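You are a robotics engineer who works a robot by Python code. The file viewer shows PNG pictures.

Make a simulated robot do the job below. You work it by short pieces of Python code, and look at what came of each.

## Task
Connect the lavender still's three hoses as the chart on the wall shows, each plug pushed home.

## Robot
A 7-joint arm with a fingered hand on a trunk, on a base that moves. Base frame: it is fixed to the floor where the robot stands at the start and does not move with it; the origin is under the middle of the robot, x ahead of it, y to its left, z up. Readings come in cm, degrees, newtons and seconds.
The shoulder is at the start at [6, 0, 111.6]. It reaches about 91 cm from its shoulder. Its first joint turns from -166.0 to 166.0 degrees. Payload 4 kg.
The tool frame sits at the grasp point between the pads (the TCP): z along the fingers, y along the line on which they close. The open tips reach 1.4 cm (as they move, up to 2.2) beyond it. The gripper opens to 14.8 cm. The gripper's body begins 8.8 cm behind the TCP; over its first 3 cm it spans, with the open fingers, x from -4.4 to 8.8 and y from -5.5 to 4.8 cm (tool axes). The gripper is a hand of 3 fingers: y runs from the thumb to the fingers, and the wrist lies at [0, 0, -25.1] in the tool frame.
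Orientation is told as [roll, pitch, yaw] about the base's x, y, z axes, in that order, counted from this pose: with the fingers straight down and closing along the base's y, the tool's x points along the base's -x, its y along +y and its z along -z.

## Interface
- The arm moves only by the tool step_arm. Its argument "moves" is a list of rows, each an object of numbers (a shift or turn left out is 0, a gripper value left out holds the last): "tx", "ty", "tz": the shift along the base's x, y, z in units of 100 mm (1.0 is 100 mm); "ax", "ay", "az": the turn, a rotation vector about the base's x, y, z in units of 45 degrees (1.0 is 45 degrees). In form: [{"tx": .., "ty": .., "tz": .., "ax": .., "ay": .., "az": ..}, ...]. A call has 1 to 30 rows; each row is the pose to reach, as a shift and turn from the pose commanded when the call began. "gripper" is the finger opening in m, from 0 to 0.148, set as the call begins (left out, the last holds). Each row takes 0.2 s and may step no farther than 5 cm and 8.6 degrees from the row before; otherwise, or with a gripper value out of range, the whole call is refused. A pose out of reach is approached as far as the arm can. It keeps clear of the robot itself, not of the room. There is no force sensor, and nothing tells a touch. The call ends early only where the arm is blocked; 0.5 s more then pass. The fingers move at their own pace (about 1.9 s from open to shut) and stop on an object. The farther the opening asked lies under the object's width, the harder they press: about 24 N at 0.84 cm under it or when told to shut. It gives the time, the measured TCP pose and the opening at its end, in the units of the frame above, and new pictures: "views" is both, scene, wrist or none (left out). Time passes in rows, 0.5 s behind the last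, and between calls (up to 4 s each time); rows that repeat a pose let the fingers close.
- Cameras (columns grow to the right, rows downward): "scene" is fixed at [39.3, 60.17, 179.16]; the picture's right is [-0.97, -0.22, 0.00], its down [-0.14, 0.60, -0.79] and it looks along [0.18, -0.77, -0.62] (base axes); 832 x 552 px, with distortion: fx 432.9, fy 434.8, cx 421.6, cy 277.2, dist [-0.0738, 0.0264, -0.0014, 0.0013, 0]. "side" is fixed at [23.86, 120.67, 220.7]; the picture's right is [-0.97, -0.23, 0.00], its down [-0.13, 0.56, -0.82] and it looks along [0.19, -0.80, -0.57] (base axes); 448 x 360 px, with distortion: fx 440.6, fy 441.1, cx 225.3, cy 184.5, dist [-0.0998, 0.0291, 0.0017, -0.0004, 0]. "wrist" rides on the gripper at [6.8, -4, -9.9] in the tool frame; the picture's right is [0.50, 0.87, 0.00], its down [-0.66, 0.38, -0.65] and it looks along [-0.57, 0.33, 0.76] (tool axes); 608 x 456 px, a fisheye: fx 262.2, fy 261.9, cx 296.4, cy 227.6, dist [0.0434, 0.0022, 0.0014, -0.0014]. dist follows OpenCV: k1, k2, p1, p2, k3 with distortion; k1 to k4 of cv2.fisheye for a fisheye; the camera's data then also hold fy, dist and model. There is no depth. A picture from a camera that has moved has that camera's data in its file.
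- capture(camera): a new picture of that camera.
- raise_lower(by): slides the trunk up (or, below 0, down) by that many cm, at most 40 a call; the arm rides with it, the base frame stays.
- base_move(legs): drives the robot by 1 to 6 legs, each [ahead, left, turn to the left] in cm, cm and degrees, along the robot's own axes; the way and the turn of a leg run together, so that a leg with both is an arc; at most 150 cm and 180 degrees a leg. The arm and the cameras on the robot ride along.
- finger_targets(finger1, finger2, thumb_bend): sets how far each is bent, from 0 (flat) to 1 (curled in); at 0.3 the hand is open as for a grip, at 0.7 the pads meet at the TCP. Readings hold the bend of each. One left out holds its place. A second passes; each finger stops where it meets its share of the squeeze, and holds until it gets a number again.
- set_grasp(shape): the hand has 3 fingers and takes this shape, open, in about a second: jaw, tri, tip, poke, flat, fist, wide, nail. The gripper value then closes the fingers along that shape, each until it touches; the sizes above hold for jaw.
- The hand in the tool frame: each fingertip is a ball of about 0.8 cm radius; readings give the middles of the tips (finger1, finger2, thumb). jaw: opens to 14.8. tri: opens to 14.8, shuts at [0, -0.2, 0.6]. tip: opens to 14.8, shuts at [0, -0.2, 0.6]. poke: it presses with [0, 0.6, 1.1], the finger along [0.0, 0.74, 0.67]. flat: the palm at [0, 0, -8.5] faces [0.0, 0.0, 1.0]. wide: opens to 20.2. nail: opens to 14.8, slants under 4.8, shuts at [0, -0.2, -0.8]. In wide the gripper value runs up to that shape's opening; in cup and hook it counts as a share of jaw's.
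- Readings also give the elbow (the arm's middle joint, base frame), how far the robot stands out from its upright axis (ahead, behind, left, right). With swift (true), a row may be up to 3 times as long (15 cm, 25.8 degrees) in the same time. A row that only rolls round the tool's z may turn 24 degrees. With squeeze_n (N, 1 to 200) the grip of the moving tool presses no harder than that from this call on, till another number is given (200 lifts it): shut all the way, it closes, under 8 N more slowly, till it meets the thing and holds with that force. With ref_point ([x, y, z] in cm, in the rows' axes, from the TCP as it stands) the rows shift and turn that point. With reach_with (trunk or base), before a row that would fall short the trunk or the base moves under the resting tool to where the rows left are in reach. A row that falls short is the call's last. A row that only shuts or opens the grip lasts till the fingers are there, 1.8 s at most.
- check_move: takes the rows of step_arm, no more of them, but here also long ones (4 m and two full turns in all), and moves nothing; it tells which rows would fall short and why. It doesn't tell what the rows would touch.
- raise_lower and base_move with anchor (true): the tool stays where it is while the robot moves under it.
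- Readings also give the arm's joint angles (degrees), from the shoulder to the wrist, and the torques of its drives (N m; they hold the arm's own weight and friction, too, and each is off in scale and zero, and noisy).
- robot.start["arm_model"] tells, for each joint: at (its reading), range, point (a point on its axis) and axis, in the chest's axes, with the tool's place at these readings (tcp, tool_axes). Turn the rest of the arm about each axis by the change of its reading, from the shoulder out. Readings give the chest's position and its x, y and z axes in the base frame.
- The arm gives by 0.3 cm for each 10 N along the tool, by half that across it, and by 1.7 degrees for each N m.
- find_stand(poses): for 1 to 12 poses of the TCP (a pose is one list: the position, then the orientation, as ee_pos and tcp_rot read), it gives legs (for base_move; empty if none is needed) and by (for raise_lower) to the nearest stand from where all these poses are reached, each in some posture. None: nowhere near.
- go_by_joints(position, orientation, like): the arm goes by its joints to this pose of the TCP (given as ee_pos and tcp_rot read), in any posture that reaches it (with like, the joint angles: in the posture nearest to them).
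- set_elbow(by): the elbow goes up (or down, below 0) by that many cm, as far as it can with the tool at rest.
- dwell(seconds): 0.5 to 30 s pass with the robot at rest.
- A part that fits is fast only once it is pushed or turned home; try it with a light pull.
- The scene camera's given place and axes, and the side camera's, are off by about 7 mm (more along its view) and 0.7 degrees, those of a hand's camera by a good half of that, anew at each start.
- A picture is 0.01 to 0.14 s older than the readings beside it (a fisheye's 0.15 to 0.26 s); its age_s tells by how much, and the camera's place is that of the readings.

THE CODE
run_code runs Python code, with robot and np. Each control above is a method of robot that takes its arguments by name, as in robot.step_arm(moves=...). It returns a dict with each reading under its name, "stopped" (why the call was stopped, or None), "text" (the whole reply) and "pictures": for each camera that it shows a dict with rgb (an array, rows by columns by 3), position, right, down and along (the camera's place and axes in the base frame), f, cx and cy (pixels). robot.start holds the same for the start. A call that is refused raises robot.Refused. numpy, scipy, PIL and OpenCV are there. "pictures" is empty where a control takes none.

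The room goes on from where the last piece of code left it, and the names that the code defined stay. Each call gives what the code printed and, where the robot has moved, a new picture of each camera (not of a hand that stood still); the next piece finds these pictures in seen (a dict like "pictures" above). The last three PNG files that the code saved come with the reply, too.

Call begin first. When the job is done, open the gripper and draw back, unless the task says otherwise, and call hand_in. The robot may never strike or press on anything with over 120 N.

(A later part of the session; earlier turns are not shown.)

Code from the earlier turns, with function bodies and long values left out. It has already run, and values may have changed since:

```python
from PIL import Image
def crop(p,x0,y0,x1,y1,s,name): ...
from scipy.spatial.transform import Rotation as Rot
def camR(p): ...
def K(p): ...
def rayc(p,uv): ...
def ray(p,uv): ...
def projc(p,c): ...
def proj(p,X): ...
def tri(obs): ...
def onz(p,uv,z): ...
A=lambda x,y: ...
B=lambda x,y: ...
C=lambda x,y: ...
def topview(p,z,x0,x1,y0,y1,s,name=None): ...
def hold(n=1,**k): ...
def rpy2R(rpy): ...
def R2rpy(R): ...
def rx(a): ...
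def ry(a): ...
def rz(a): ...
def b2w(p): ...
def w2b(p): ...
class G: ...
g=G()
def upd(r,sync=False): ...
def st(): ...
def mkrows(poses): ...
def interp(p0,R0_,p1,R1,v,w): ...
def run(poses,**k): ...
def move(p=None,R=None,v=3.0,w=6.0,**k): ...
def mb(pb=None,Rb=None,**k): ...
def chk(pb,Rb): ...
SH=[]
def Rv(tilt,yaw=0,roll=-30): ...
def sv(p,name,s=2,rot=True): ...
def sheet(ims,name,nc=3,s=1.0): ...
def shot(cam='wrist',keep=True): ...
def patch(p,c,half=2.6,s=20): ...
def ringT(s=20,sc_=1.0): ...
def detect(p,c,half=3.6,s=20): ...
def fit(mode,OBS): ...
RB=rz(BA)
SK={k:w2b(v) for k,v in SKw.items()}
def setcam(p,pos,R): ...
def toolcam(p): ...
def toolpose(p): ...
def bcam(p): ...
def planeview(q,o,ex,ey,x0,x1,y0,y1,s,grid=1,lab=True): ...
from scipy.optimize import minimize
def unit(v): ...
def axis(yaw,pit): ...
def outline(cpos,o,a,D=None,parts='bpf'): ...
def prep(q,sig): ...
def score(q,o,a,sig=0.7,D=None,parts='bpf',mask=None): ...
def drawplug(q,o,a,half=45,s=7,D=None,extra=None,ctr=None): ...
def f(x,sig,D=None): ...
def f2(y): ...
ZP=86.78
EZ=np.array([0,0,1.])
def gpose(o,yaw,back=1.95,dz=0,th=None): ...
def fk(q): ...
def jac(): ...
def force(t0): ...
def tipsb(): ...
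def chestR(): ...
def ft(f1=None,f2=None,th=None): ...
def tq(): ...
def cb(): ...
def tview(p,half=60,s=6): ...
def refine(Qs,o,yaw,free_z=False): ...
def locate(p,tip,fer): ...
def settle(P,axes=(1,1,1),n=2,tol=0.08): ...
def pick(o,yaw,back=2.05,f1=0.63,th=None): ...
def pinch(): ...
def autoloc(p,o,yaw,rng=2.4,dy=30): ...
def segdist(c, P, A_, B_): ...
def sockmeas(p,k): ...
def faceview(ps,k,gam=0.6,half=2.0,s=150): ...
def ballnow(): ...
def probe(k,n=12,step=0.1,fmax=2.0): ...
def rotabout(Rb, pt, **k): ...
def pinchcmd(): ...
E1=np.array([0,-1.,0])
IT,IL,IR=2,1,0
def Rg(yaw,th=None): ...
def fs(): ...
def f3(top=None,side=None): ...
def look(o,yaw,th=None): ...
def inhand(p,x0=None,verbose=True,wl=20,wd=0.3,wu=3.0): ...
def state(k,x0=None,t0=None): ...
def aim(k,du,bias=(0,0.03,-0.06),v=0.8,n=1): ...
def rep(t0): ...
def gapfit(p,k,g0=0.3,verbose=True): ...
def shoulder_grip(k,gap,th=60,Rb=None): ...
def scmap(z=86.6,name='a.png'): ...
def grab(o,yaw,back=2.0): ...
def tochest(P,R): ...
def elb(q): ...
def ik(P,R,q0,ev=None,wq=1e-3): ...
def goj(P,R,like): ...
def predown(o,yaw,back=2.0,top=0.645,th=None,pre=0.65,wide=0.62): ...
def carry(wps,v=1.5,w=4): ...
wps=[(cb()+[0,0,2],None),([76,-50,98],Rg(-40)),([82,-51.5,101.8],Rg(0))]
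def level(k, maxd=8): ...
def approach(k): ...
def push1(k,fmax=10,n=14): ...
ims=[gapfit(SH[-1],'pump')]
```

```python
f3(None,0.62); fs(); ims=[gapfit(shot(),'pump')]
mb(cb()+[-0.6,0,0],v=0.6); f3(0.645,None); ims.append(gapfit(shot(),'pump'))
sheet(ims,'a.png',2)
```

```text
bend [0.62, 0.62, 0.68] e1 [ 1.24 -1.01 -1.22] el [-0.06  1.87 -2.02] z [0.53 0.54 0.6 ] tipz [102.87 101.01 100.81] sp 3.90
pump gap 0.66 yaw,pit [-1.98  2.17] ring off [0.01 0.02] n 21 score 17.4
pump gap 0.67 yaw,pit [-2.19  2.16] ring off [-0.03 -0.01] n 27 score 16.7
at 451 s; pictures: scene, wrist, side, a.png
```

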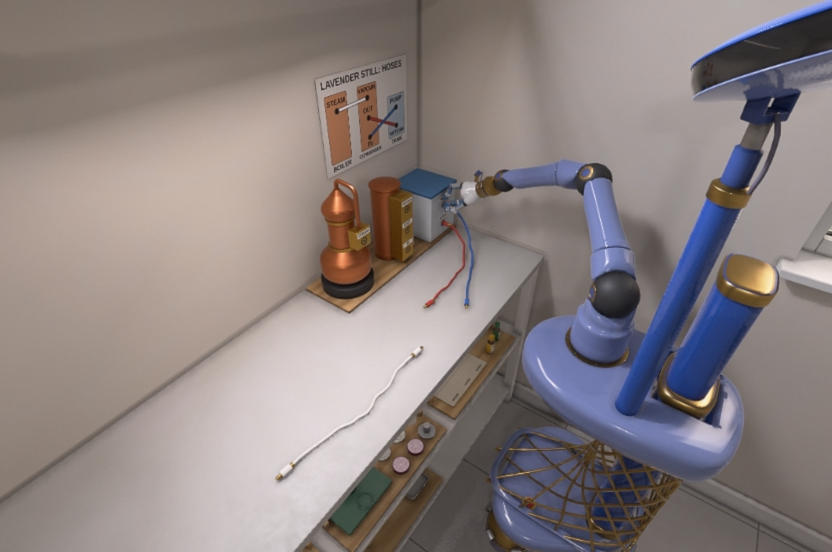

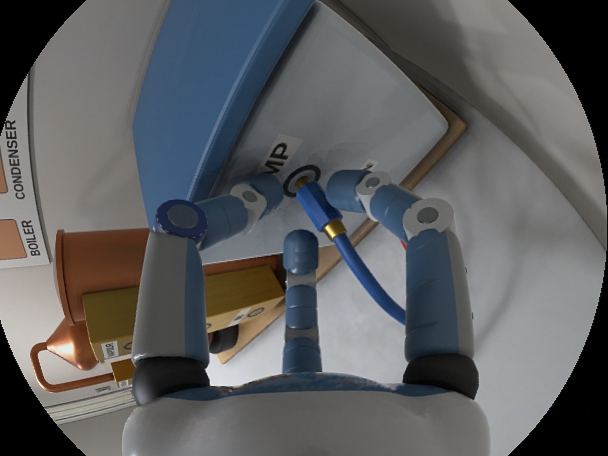

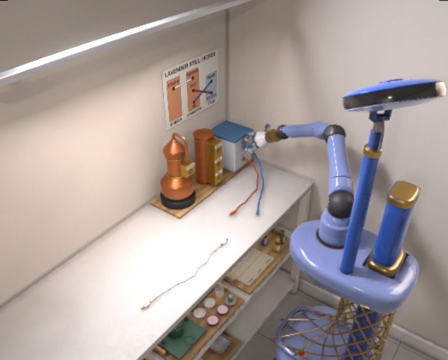

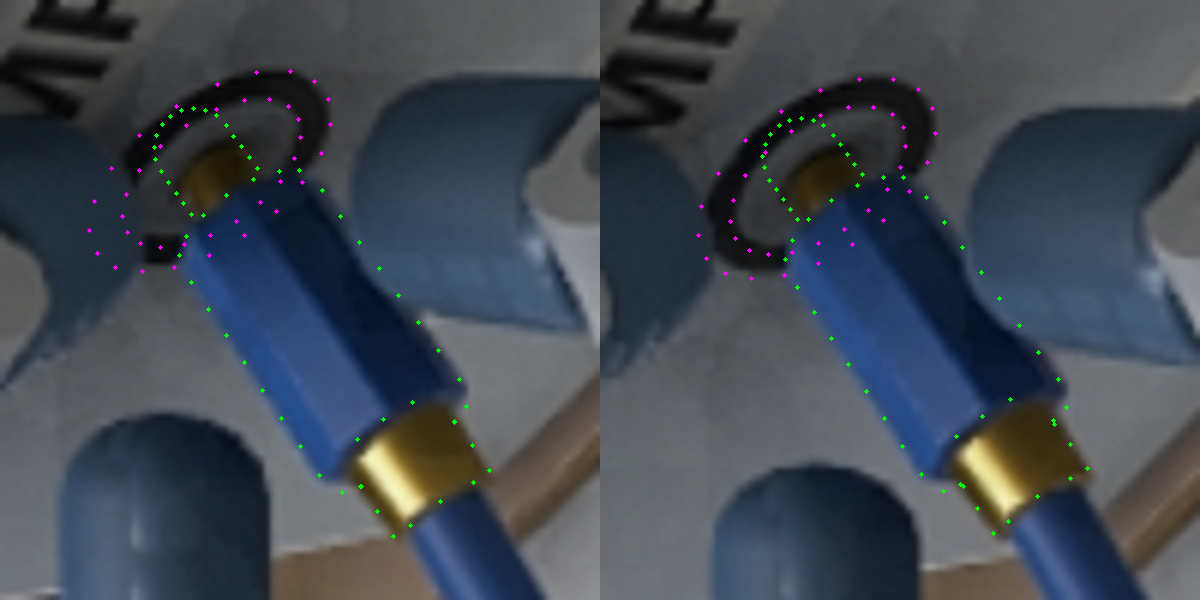

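```python
def shoulder_grip(k,gap,th=60,Rb=None,dz=-0.2,dv=0):
    R=Rg(0,th) if Rb is None else Rb
    pc=-0.68*E1+0.7*EZ
    P=SK[k]+[-(gap+2.6+0.8),dv,dz]-R@pc
    mb(P,R,v=0.6,w=3); settle(P,n=2,tol=0.06); g.t0=tq()
    f3(None,0.695); fs()
def push2(k,fmax=22,n=16):
    ims=[]; t0=g.t0
    for i in range(n):
        mb(cb()+[0.2,0,0]); im,F,sp=rep(t0); ims.append(gapfit(SH[-1],k,g0=0))
        if F[0]>fmax or sp>2.9 or sp<1.7: break
    return ims
shoulder_grip('pump',0.66,dz=-0.25,dv=0.05); ims=push2('pump'); sheet(ims,'a.png',5,0.6)
```

```text
bend [0.68, 0.68, 0.64] e1 [ 1.89 -0.37 -0.34] el [-0.04  1.07 -1.12] z [0.68 0.65 0.73] tipz [102.39 100.44 100.43] sp 2.19
cmd [ 86.07 -51.77 101.32] pinch [-3.89  0.02 -0.13] topu -2.72 F [ 6.31 -0.23 -0.36] sp 2.22 e1 [-0.54 -0.59] el [-1.1   1.12] z [0.69 0.79]
pump gap 0.59 yaw,pit [-0.98  3.09] ring off [-0.08  0.11] n 32 score 15.4
cmd [ 86.27 -51.77 101.32] pinch [-3.89  0.14 -0.17] topu -2.70 F [5.92 0.66 0.57] sp 2.11 e1 [-0.55 -0.59] el [-0.98  1.12] z [0.65 0.79]
pump gap 0.59 yaw,pit [-1.34  3.28] ring off [0.   0.03] n 33 score 14.9
cmd [ 86.47 -51.77 101.32] pinch [-3.8   0.27 -0.07] topu -2.57 F [8.03 0.87 0.42] sp 2.24 e1 [-0.55 -0.7 ] el [-0.98  1.25] z [0.65 0.75]
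pump gap 0.61 yaw,pit [-1.48  2.21] ring off [-0.   0.2] n 32 score 14.6
cmd [ 86.67 -51.77 101.32] pinch [-3.62  0.22 -0.13] topu -2.43 F [12.38  0.4  -0.14] sp 2.30 e1 [-0.63 -0.7 ] el [-1.05  1.25] z [0.82 0.75]
pump gap 0.54 yaw,pit [-0.83  2.56] ring off [-0.03  0.19] n 31 score 15.2
cmd [ 86.87 -51.77 101.32] pinch [-3.47  0.17 -0.23] topu -2.19 F [12.34  0.03 -0.76] sp 2.39 e1 [-0.67 -0.74] el [-1.12  1.27] z [0.69 0.69]
pump gap 0.44 yaw,pit [-2.08  2.81] ring off [-0.04  0.1 ] n 29 score 13.3
cmd [ 87.07 -51.77 101.32] pinch [-3.34  0.08 -0.05] topu -2.08 F [11.48 -0.05 -0.21] sp 2.18 e1 [-0.62 -0.63] el [-1.03  1.15] z [0.69 0.65]
pump gap 0.42 yaw,pit [1.38 3.2 ] ring off [ 0.02 -0.01] n 28 score 14.1
cmd [ 87.27 -51.77 101.32] pinch [-3.24  0.07 -0.18] topu -1.99 F [12.41  0.06  1.13] sp 2.13 e1 [-0.76 -0.69] el [-1.05  1.08] z [0.74 0.76]
pump gap 0.32 yaw,pit [-1.17  0.6 ] ring off [0.04 0.05] n 27 score 14.9
cmd [ 87.47 -51.77 101.32] pinch [-2.89  0.02 -0.04] topu -1.77 F [11.84 -0.    1.78] sp 2.22 e1 [-0.37 -0.43] el [-1.14  1.08] z [0.73 0.69]
pump gap -0.03 yaw,pit [-1.47 -0.86] ring off [-0.04 -0.02] n 26 score 13.8
cmd [ 87.67 -51.77 101.32] pinch [-2.87  0.02 -0.03] topu -1.75 F [16.09 -0.01  1.99] sp 2.22 e1 [-0.37 -0.43] el [-1.14  1.08] z [0.73 0.69]
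pump gap -0.05 yaw,pit [-0.26  0.75] ring off [-0.01  0.04] n 26 score 13.9
cmd [ 87.87 -51.77 101.32] pinch [-2.89  0.09 -0.13] topu -1.60 F [16.99 -0.2  -0.52] sp 2.20 e1 [-0.62 -0.7 ] el [-1.1  1.1] z [0.65 0.69]
pump gap -0.06 yaw,pit [0.52 1.4 ] ring off [0.01 0.18] n 25 score 12.3
cmd [ 88.07 -51.77 101.32] pinch [-2.78  0.11 -0.19] topu -1.50 F [19.85  0.12 -0.27] sp 2.11 e1 [-0.72 -0.77] el [-0.99  1.12] z [0.67 0.78]
pump gap -0.02 yaw,pit [0.77 1.29] ring off [ 0.1 -0. ] n 24 score 14.0
cmd [ 88.27 -51.77 101.32] pinch [-2.77  0.1  -0.19] topu -1.49 F [25.86 -1.29 -1.61] sp 2.11 e1 [-0.72 -0.77] el [-0.99  1.12] z [0.67 0.78]
pump gap -0.04 yaw,pit [1.78 0.97] ring off [0.05 0.04] n 24 score 13.8
at 461 s; pictures: scene, wrist, side, a.png
```

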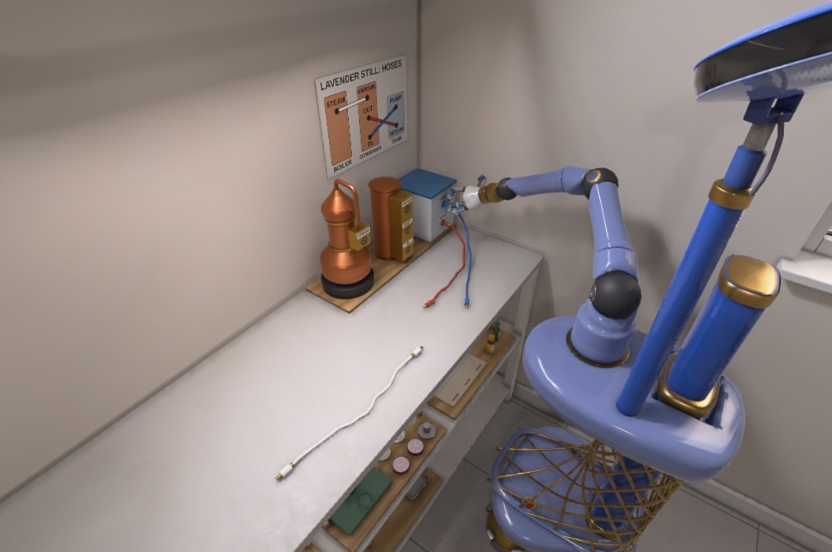

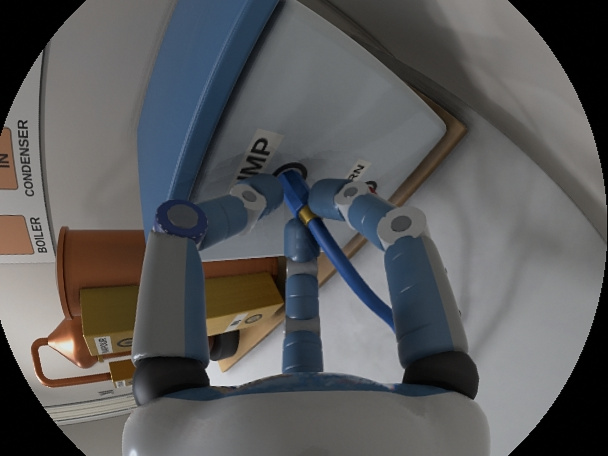

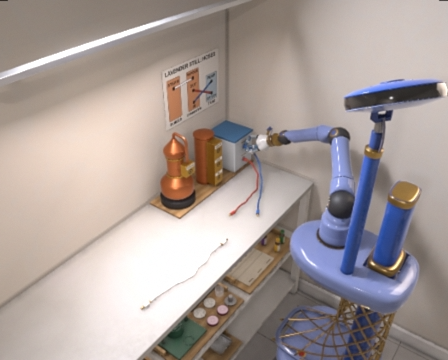

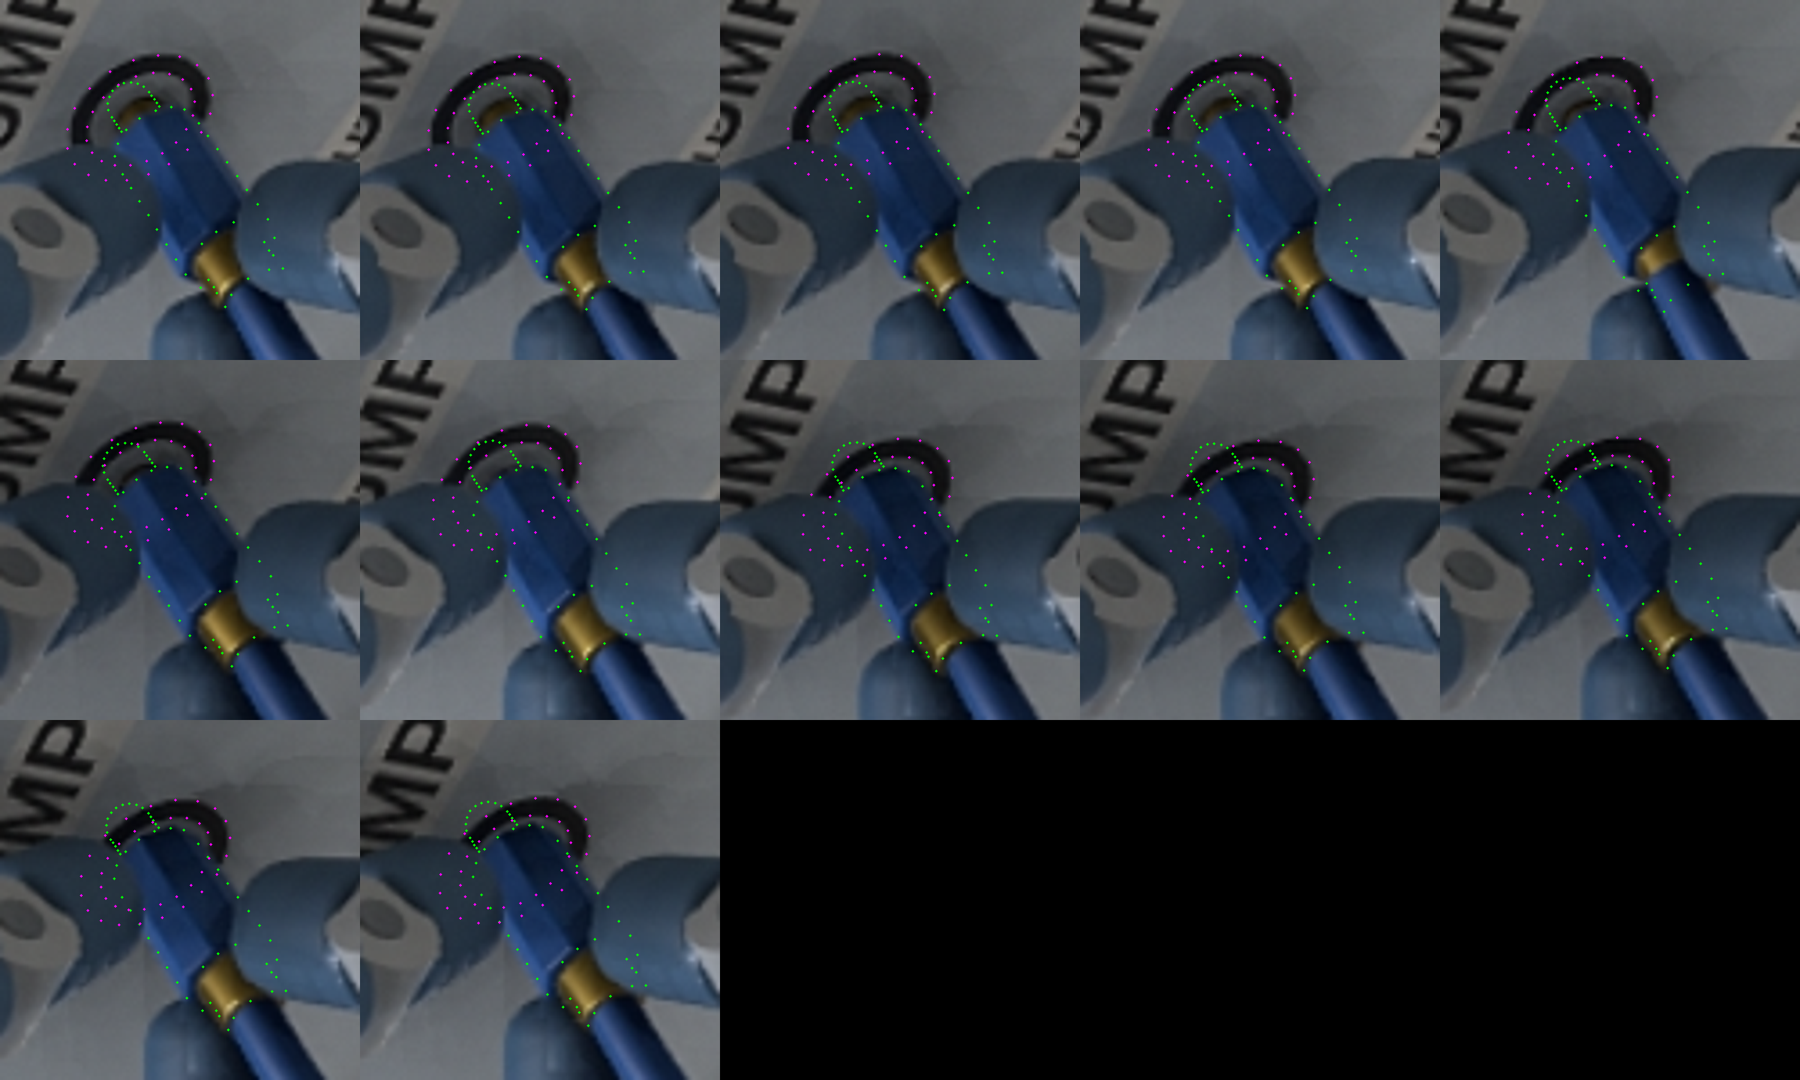

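```python
def pull_release(k,fpull=-4.0):
    F=force(g.t0); mb(cb()+[-min(max(F[0],0)/22,1.0),0,0],v=0.4)
    for i in range(8):
        mb(cb()+[-0.15,0,0]); F=force(g.t0)
        if F[0]<fpull: break
    print('pull',F,i); ims=[gapfit(shot(),k)]
    mb(cb()+[0.2,0,0]); f3(None,0.62); fs(); upd(hold(1))
    mb(cb()+[-1.2,0,0.2],v=0.6); upd(hold(1)); p=shot(); ims+=[gapfit(p,k),faceview([p],k)]
    return ims
sheet(pull_release('pump'),'a.png',3)
mb(cb()+[-1,0,3],v=1); mb([78,-46,110],Rg(10,50)); st(); print(w2b(g.r['elbow'])); scmap(name='b.png');
```

```text
pull [-5.48  1.31  3.73] 4
pump gap -0.04 yaw,pit [-0.2  -1.52] ring off [-0.04  0.18] n 27 score 13.8
bend [0.62, 0.62, 0.64] e1 [ 1.89 -1.17 -1.06] el [-0.04  1.96 -2.04] z [0.68 0.62 0.66] tipz [102.69 100.06 100.15] sp 4.00
pump gap -0.07 yaw,pit [-1.21 -0.1 ] ring off [ 0.03 -0.04] n 36 score 13.7
t 470.3 bench [ 77.92 -45.9  109.89] rpy [-50.3, 0.3, 76.8] q [78.3, 44.5, 60.7, 93.7, -4.9, 22.2, 133.9] w 2.2 stop None
[ 28.68 -42.26 135.99]
at 470 s; pictures: scene, wrist, side, a.png, b.png
```

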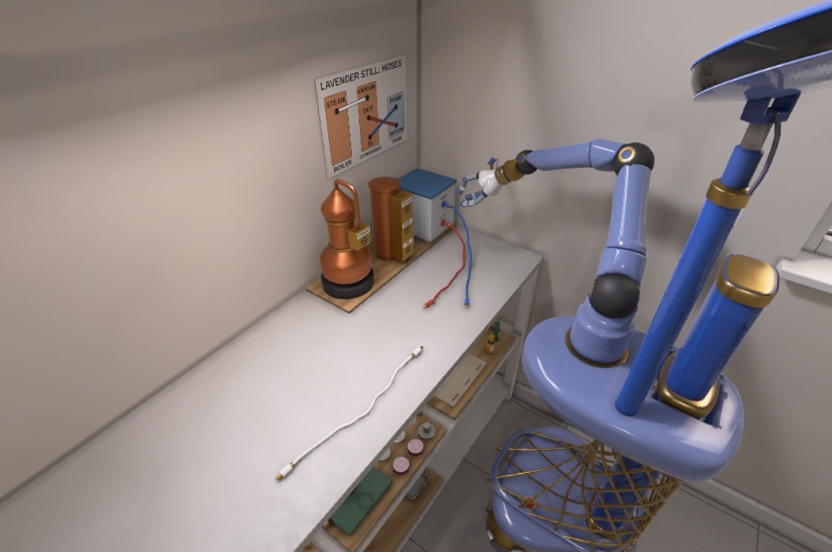

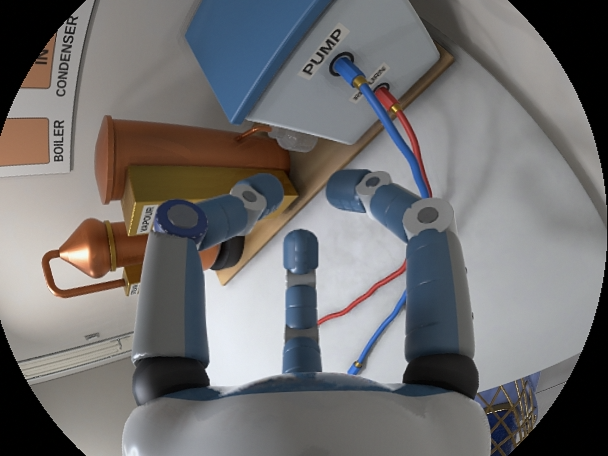

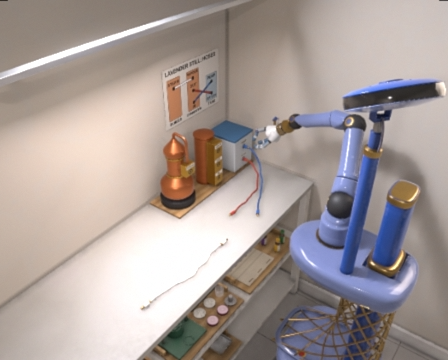

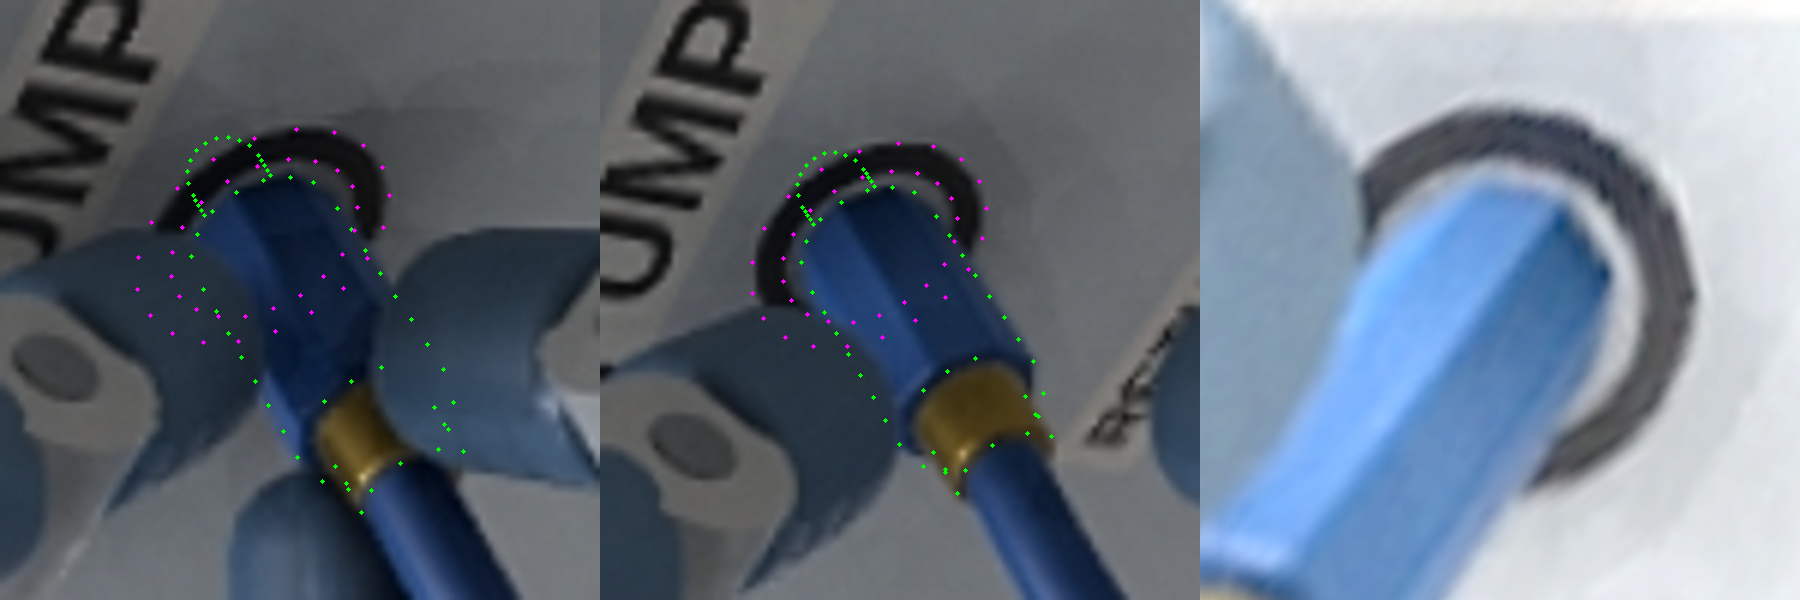

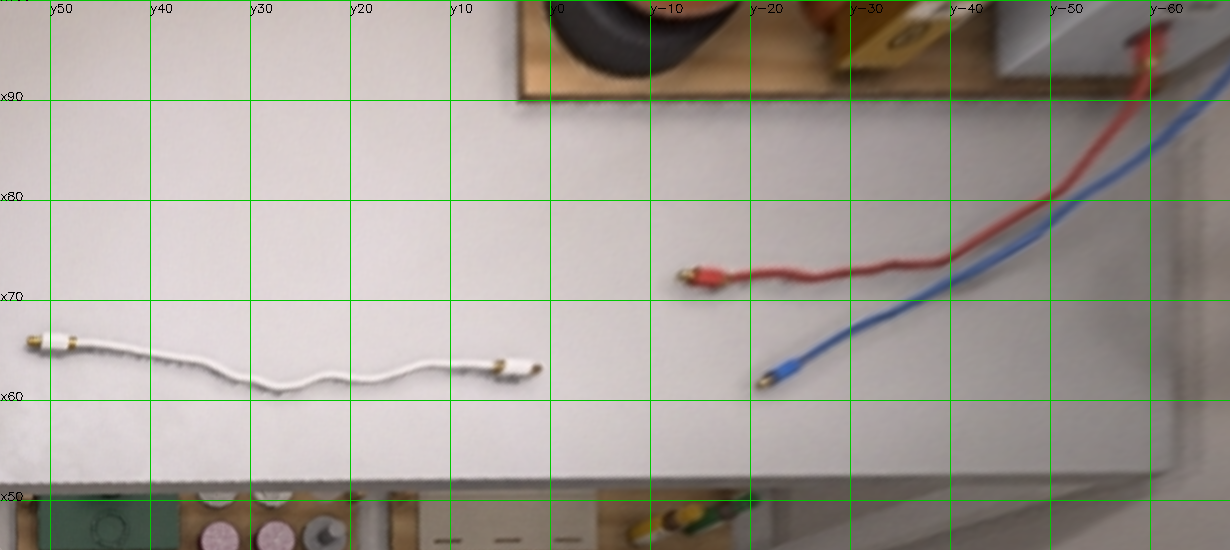

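```python
o=np.array([62.0,-22.3,ZP]); yaw=120
P,R=gpose(o,yaw,back=6.5,dz=4.5); P=P+axis(yaw+90,0)*3
wps=[([70,-32,110],Rg(70,50)),(P+[0,0,8],R),(P,R)]
r=robot.check_move(moves=mkrows([(b2w(a),RB@b) for a,b in wps])); print(r['text'][:300])
for a,b in wps[:2]: mb(a,b); st(); print(w2b(g.r['elbow']))
p=look(o,yaw); st(); print(w2b(g.r['elbow']))
o,yaw=autoloc(p,o,yaw,1.5,20); Image.fromarray(drawplug(bcam(p),o,axis(yaw,0),half=50,s=6)).save('a.png')
```

```text
every row is in reach
fingertips at the last pose, as now bent (base frame): [[48.1, -51.4, 90.9], [44.1, -51.9, 90.9], [45.9, -50.2, 93.5]]
t 472.8 bench [ 69.85 -31.86 109.93] rpy [-50.0, 0.3, 136.9] q [76.8, 61.5, 77.1, 83.0, -9.8, 69.1, 97.3] w 2.2 stop None
[ 30.66 -46.89 128.71]
t 475.1 bench [ 62.71 -29.67 100.46] rpy [-60.3, 0.3, -173.0] q [57.8, 81.4, 73.8, 60.9, -21.0, 109.7, 65.4] w 2.2 stop None
[ 41.1  -45.09 117.34]
t 476.9 bench [ 62.76 -29.62  92.28] rpy [-60.3, 0.3, -173.0] q [55.8, 87.9, 69.2, 58.0, -25.4, 106.1, 59.4] w 2.2 stop None
[ 42.31 -44.68 113.07]
plug [ 61.32 -22.07] 117.7594565626222 score 25.999773783955323
at 477 s; pictures: scene, wrist, side, a.png
```

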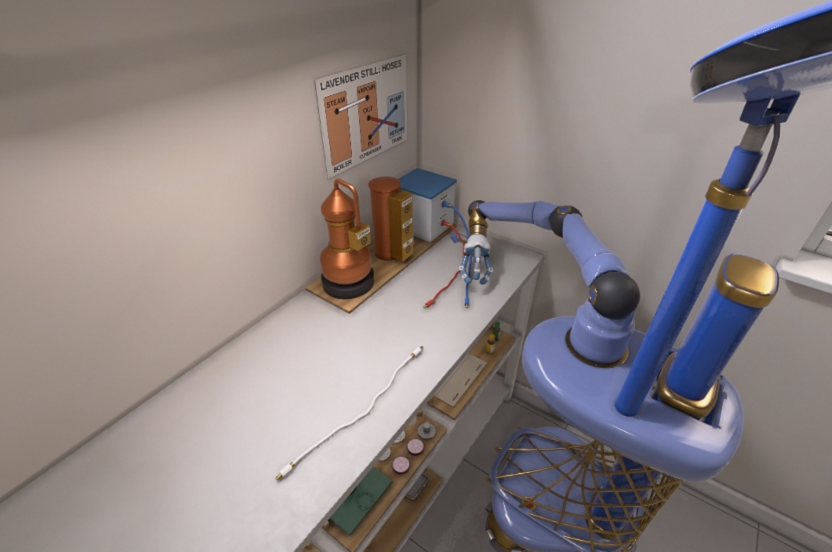

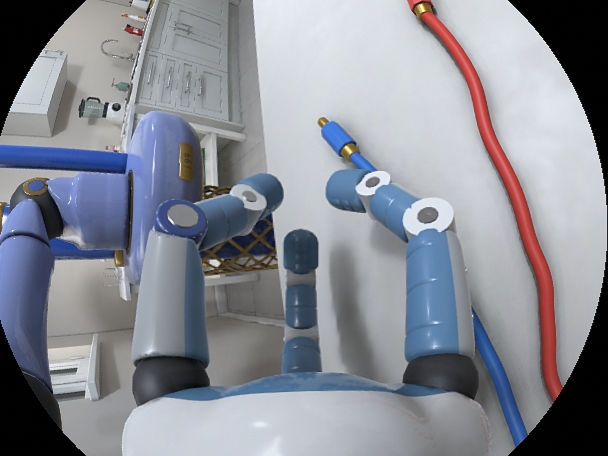

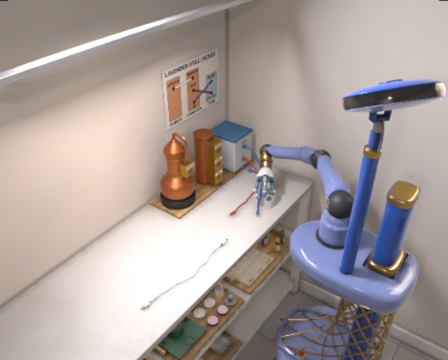

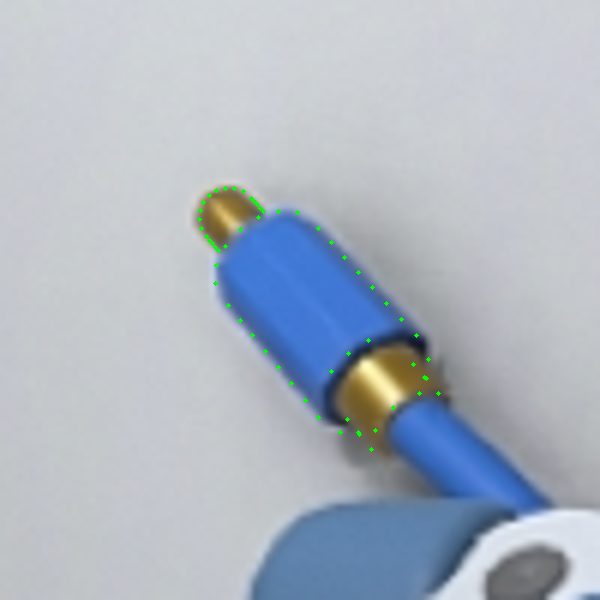

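```python
def fit3d(ps,o,yaw):
    Qs=[bcam(p) for p in ps]
    def f(x,sig): return -sum(score(q,x[:3],axis(x[3]*10,x[4]*10),sig) for q in Qs)
    x=np.r_[o,yaw/10,0]
    for sig in (1.5,0.7): s=minimize(f,x,args=(sig,),method='Nelder-Mead',options=dict(initial_simplex=np.vstack([x,x+np.diag([.1,.1,.1,.3,.3])]),xatol=.003,fatol=.003)); x=s.x
    print('3d',x[:3],x[3:]*10,'score',-s.fun/len(Qs)); return x,[drawplug(q,x[:3],axis(x[3]*10,x[4]*10),half=50,s=6) for q in Qs]
def second(o,yaw):
    P,R=gpose(o,yaw,back=-2.0,dz=4.5); P=P+axis(yaw+90,0)*-3.5
    mb(P,R,v=2); upd(hold(2)); return shot()
p2=second(o,yaw); x,ims=fit3d([p,p2],o,yaw); sheet(ims,'a.png',2)
```

```text
3d [ 61.4  -22.15  86.89] [117.89   1.62] score 23.38387662201724
at 479 s; pictures: scene, wrist, side, a.png
```

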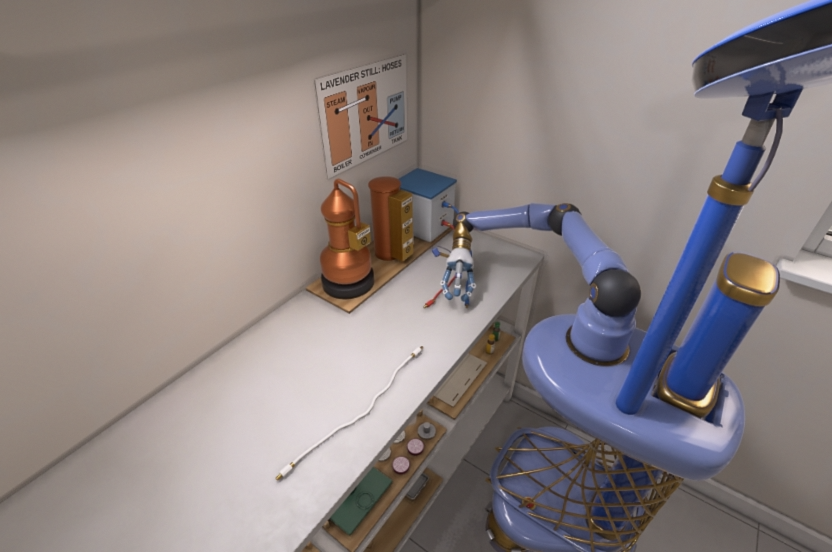

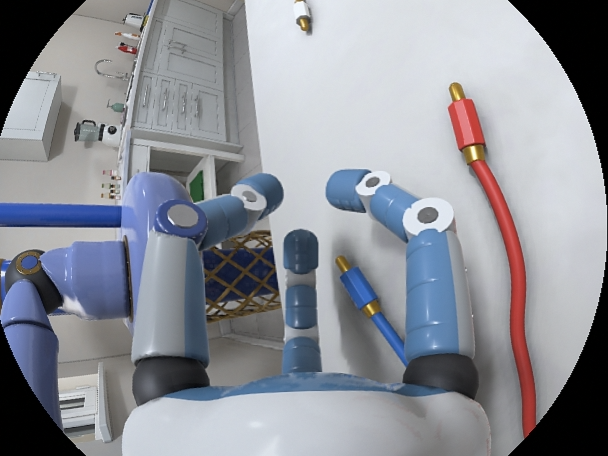

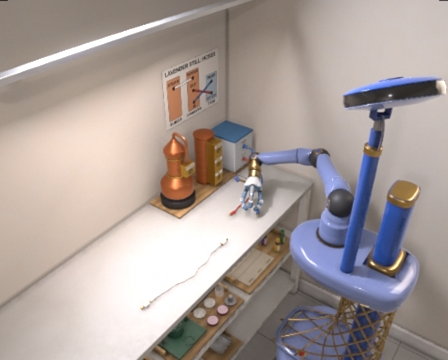

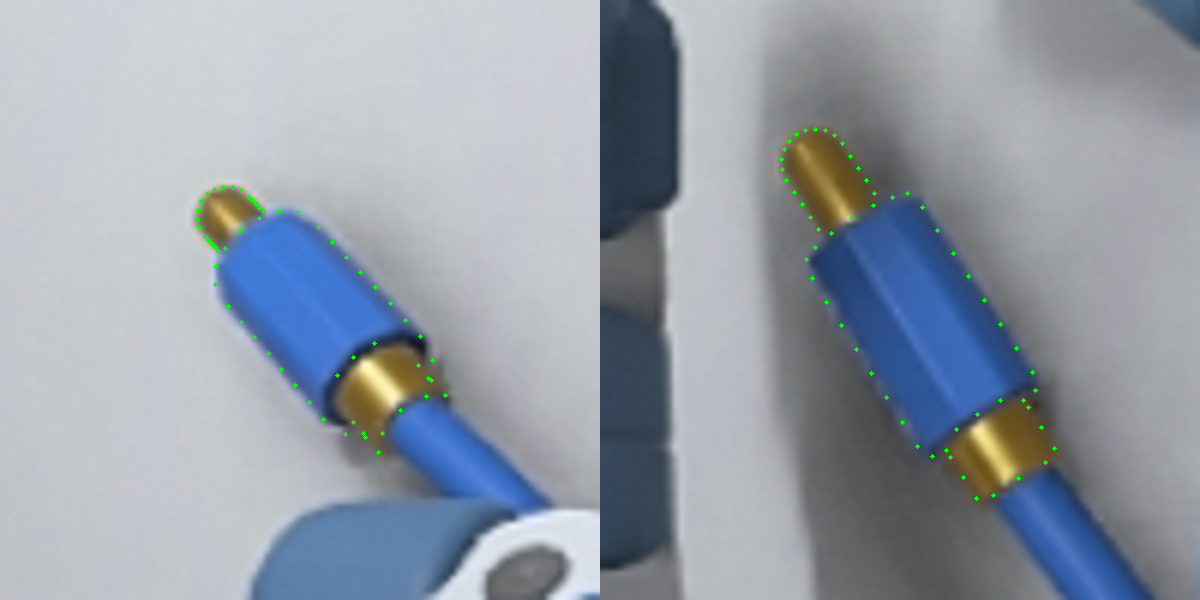

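```python
def grab(o,yaw,back=2.1,top=0.652):
    pa=predown(o,yaw,back=back,top=top); ims=[drawplug(bcam(pa),o,axis(yaw,0),half=50,s=6)]
    f3(None,0.685); fs(); print(force(g.t0))
    p=shot(); g.ot,g.at,g.x,q=inhand(p); ims.append(drawplug(q,g.ot,g.at,half=50,s=6))
    mb(cb()+[0,0,0.6],v=0.6); mb(cb()+[0,0,1.5],v=1); fs()
    p=shot(); g.ot,g.at,g.x,q=inhand(p,g.x); ims.append(drawplug(q,g.ot,g.at,half=50,s=6)); return ims
o=np.array([x[0],x[1],ZP]); yaw=x[3]*10
sheet(grab(o,yaw),'a.png',3); st()
```

```text
[[88.42 88.34 88.26 88.18 88.1  88.02 87.94 87.86]
 [87.46 87.32 87.11 87.09 87.   86.99 86.84 86.9 ]
 [-0.66  0.41 -0.19 -0.54 -0.11 -0.92 -1.73 -4.82]]
down 7 [ 62.42 -24.08  88.04] [ 62.23 -24.12  88.05] [ 0.24  0.26 -0.47]
bend [0.65, 0.65, 0.65] e1 [ 1.7  -0.91 -0.91] el [-0.01  1.48 -1.53] z [0.62 0.64 0.65] tipz [89.21 86.93 86.95] sp 3.01
bend [0.65, 0.66, 0.65] e1 [ 1.7  -0.72 -0.76] el [-0.01  1.21 -1.31] z [0.62 0.9  0.78] tipz [89.21 86.97 87.01] sp 2.52
[-0.08  0.02  0.46]
inhand [ 1.94  0.12 -0.05] yaw,pitch [1.4  0.24] score 22.1 axis at pinch [-0.    0.08 -0.06] ball [ 3.33  0.1  -1.11] top rel sh [-0.91 -0.08  2.27]
bend [0.64, 0.66, 0.65] e1 [ 1.7  -0.92 -0.87] el [-0.01  1.14 -1.38] z [0.62 0.84 0.79] tipz [91.11 88.73 88.81] sp 2.52
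inhand [ 1.94  0.09 -0.46] yaw,pitch [ 2.52 -1.22] score 24.4 axis at pinch [-0.01  0.   -0.41] ball [ 3.23  0.01 -1.66] top rel sh [-0.81  0.02  2.8 ]
t 491.9 bench [ 62.27 -24.16  89.95] rpy [-60.0, 0.3, -175.3] q [58.0, 90.7, 70.4, 69.6, -27.4, 94.6, 65.1] w 1.52 stop None
at 492 s; pictures: scene, wrist, side, a.png
```

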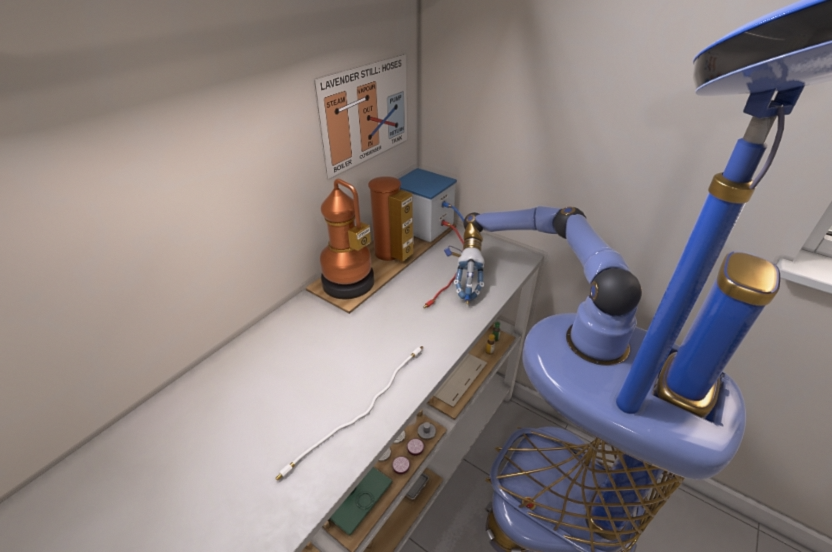

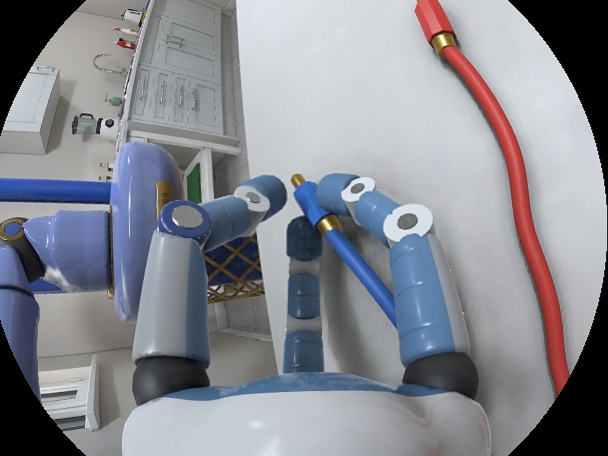

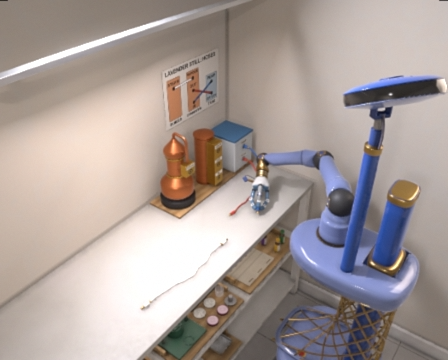

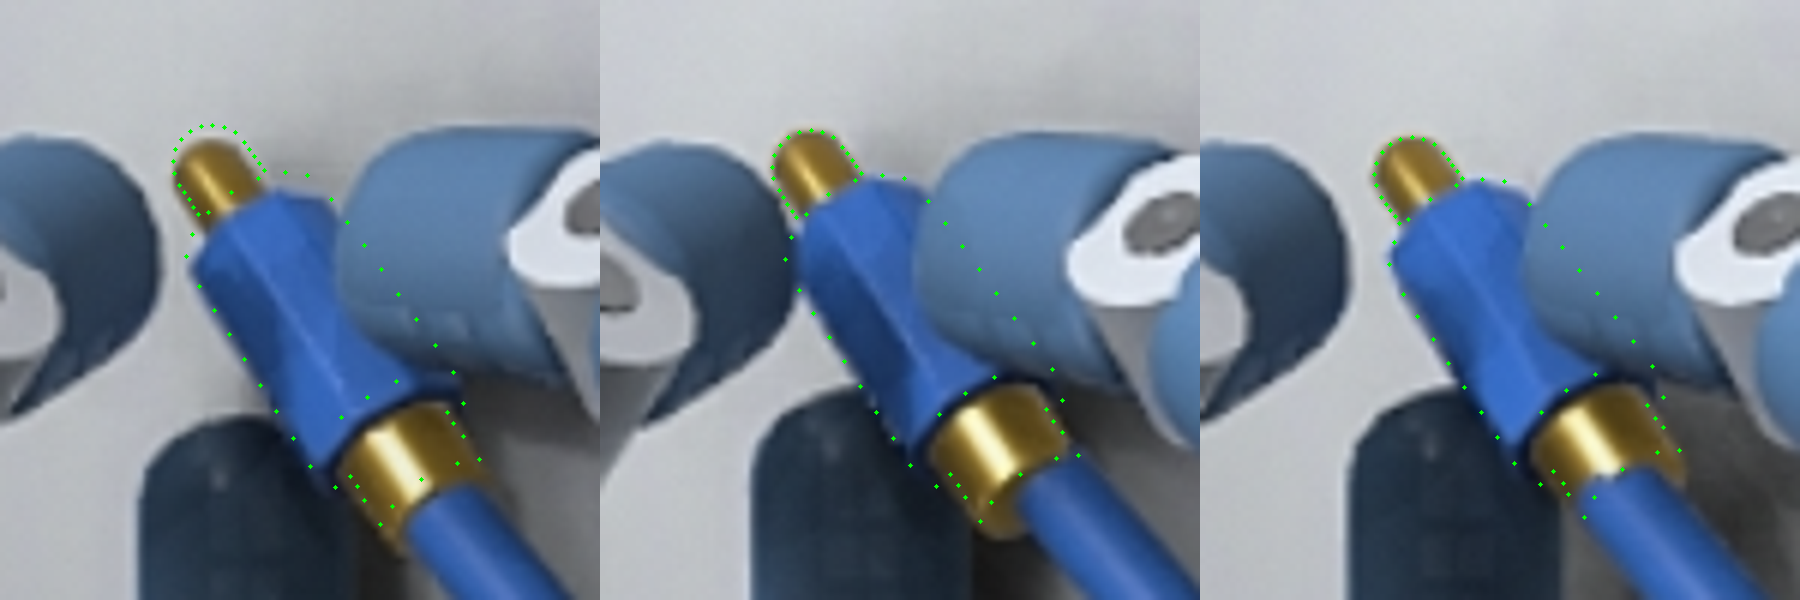

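```python
def carry(wps,v=1.5,w=4):
    ims=[]
    for P,R in wps:
        ok=mb(P,R,v=v,w=w); upd(hold(1)); st(); print('  elbow',w2b(g.r['elbow'])); fs()
        p=shot(); g.ot,g.at,g.x,q=inhand(p,g.x); ims.append(drawplug(q,g.ot,g.at,half=50,s=6))
        if not ok or g.fit<9 or g.off[2]<-0.47: print('halt'); g.ok=False; return ims
    g.ok=True; return ims
wps=[(cb(),None),([67,-24,92],Rg(80)),([75,-25,93.5],Rg(38)),([82,-29,93.8],Rg(0))]
sheet(carry(wps),'a.png',4,0.75)
```

```text
t 492.5 bench [ 62.27 -24.14  89.94] rpy [-60.1, 0.3, -175.2] q [57.9, 90.7, 70.4, 69.6, -27.4, 94.7, 65.1] w 1.52 stop None
  elbow [ 41.24 -45.42 112.59]
bend [0.64, 0.66, 0.65] e1 [ 1.7  -0.92 -0.87] el [-0.01  1.14 -1.38] z [0.62 0.84 0.79] tipz [91.1  88.72 88.8 ] sp 2.52
inhand [ 1.9   0.07 -0.43] yaw,pitch [ 2.18 -0.51] score 25.8 axis at pinch [-0.   -0.   -0.41] ball [ 3.19 -0.01 -1.62] top rel sh [-0.77  0.04  2.77]
t 495.2 bench [ 66.88 -23.97  91.8 ] rpy [-60.2, 0.3, 146.9] q [75.1, 88.5, 71.1, 91.8, -22.8, 58.3, 84.7] w 1.53 stop None
  elbow [ 32.36 -50.16 114.68]
bend [0.64, 0.66, 0.65] e1 [ 1.7  -0.92 -1.  ] el [-0.01  1.14 -1.38] z [0.62 0.84 0.81] tipz [92.97 90.58 90.54] sp 2.52
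inhand [ 1.85  0.02 -0.27] yaw,pitch [1.31 0.28] score 26.5 axis at pinch [ 0.   -0.02 -0.28] ball [ 3.11 -0.08 -1.51] top rel sh [-0.7   0.09  2.68]
t 498.1 bench [ 74.99 -25.19  93.32] rpy [-59.9, 0.3, 105.2] q [76.6, 77.4, 64.6, 111.8, -18.0, 6.1, 107.6] w 1.54 stop None
  elbow [ 31.38 -50.23 120.94]
bend [0.64, 0.66, 0.65] e1 [ 1.7  -0.92 -1.  ] el [-0.01  1.14 -1.38] z [0.62 0.84 0.81] tipz [94.48 92.1  92.06] sp 2.52
inhand [ 1.92  0.05 -0.3 ] yaw,pitch [1.56 0.62] score 25.5 axis at pinch [ 0.   -0.   -0.32] ball [ 3.18 -0.04 -1.54] top rel sh [-0.77  0.06  2.71]
t 500.8 bench [ 81.91 -29.03  93.68] rpy [-60.3, 0.3, 67.1] q [57.6, 66.0, 53.9, 114.7, 8.0, -37.8, 119.9] w 1.6 stop None
  elbow [ 40.01 -43.65 126.91]
bend [0.64, 0.66, 0.65] e1 [ 1.7  -0.92 -1.  ] el [-0.01  1.14 -1.38] z [0.62 0.84 0.81] tipz [94.85 92.46 92.42] sp 2.52
inhand [ 1.88  0.02 -0.23] yaw,pitch [0.87 2.07] score 19.2 axis at pinch [ 0.01 -0.01 -0.29] ball [ 3.15 -0.09 -1.43] top rel sh [-0.73  0.09  2.63]
at 501 s; pictures: scene, wrist, side, a.png
```

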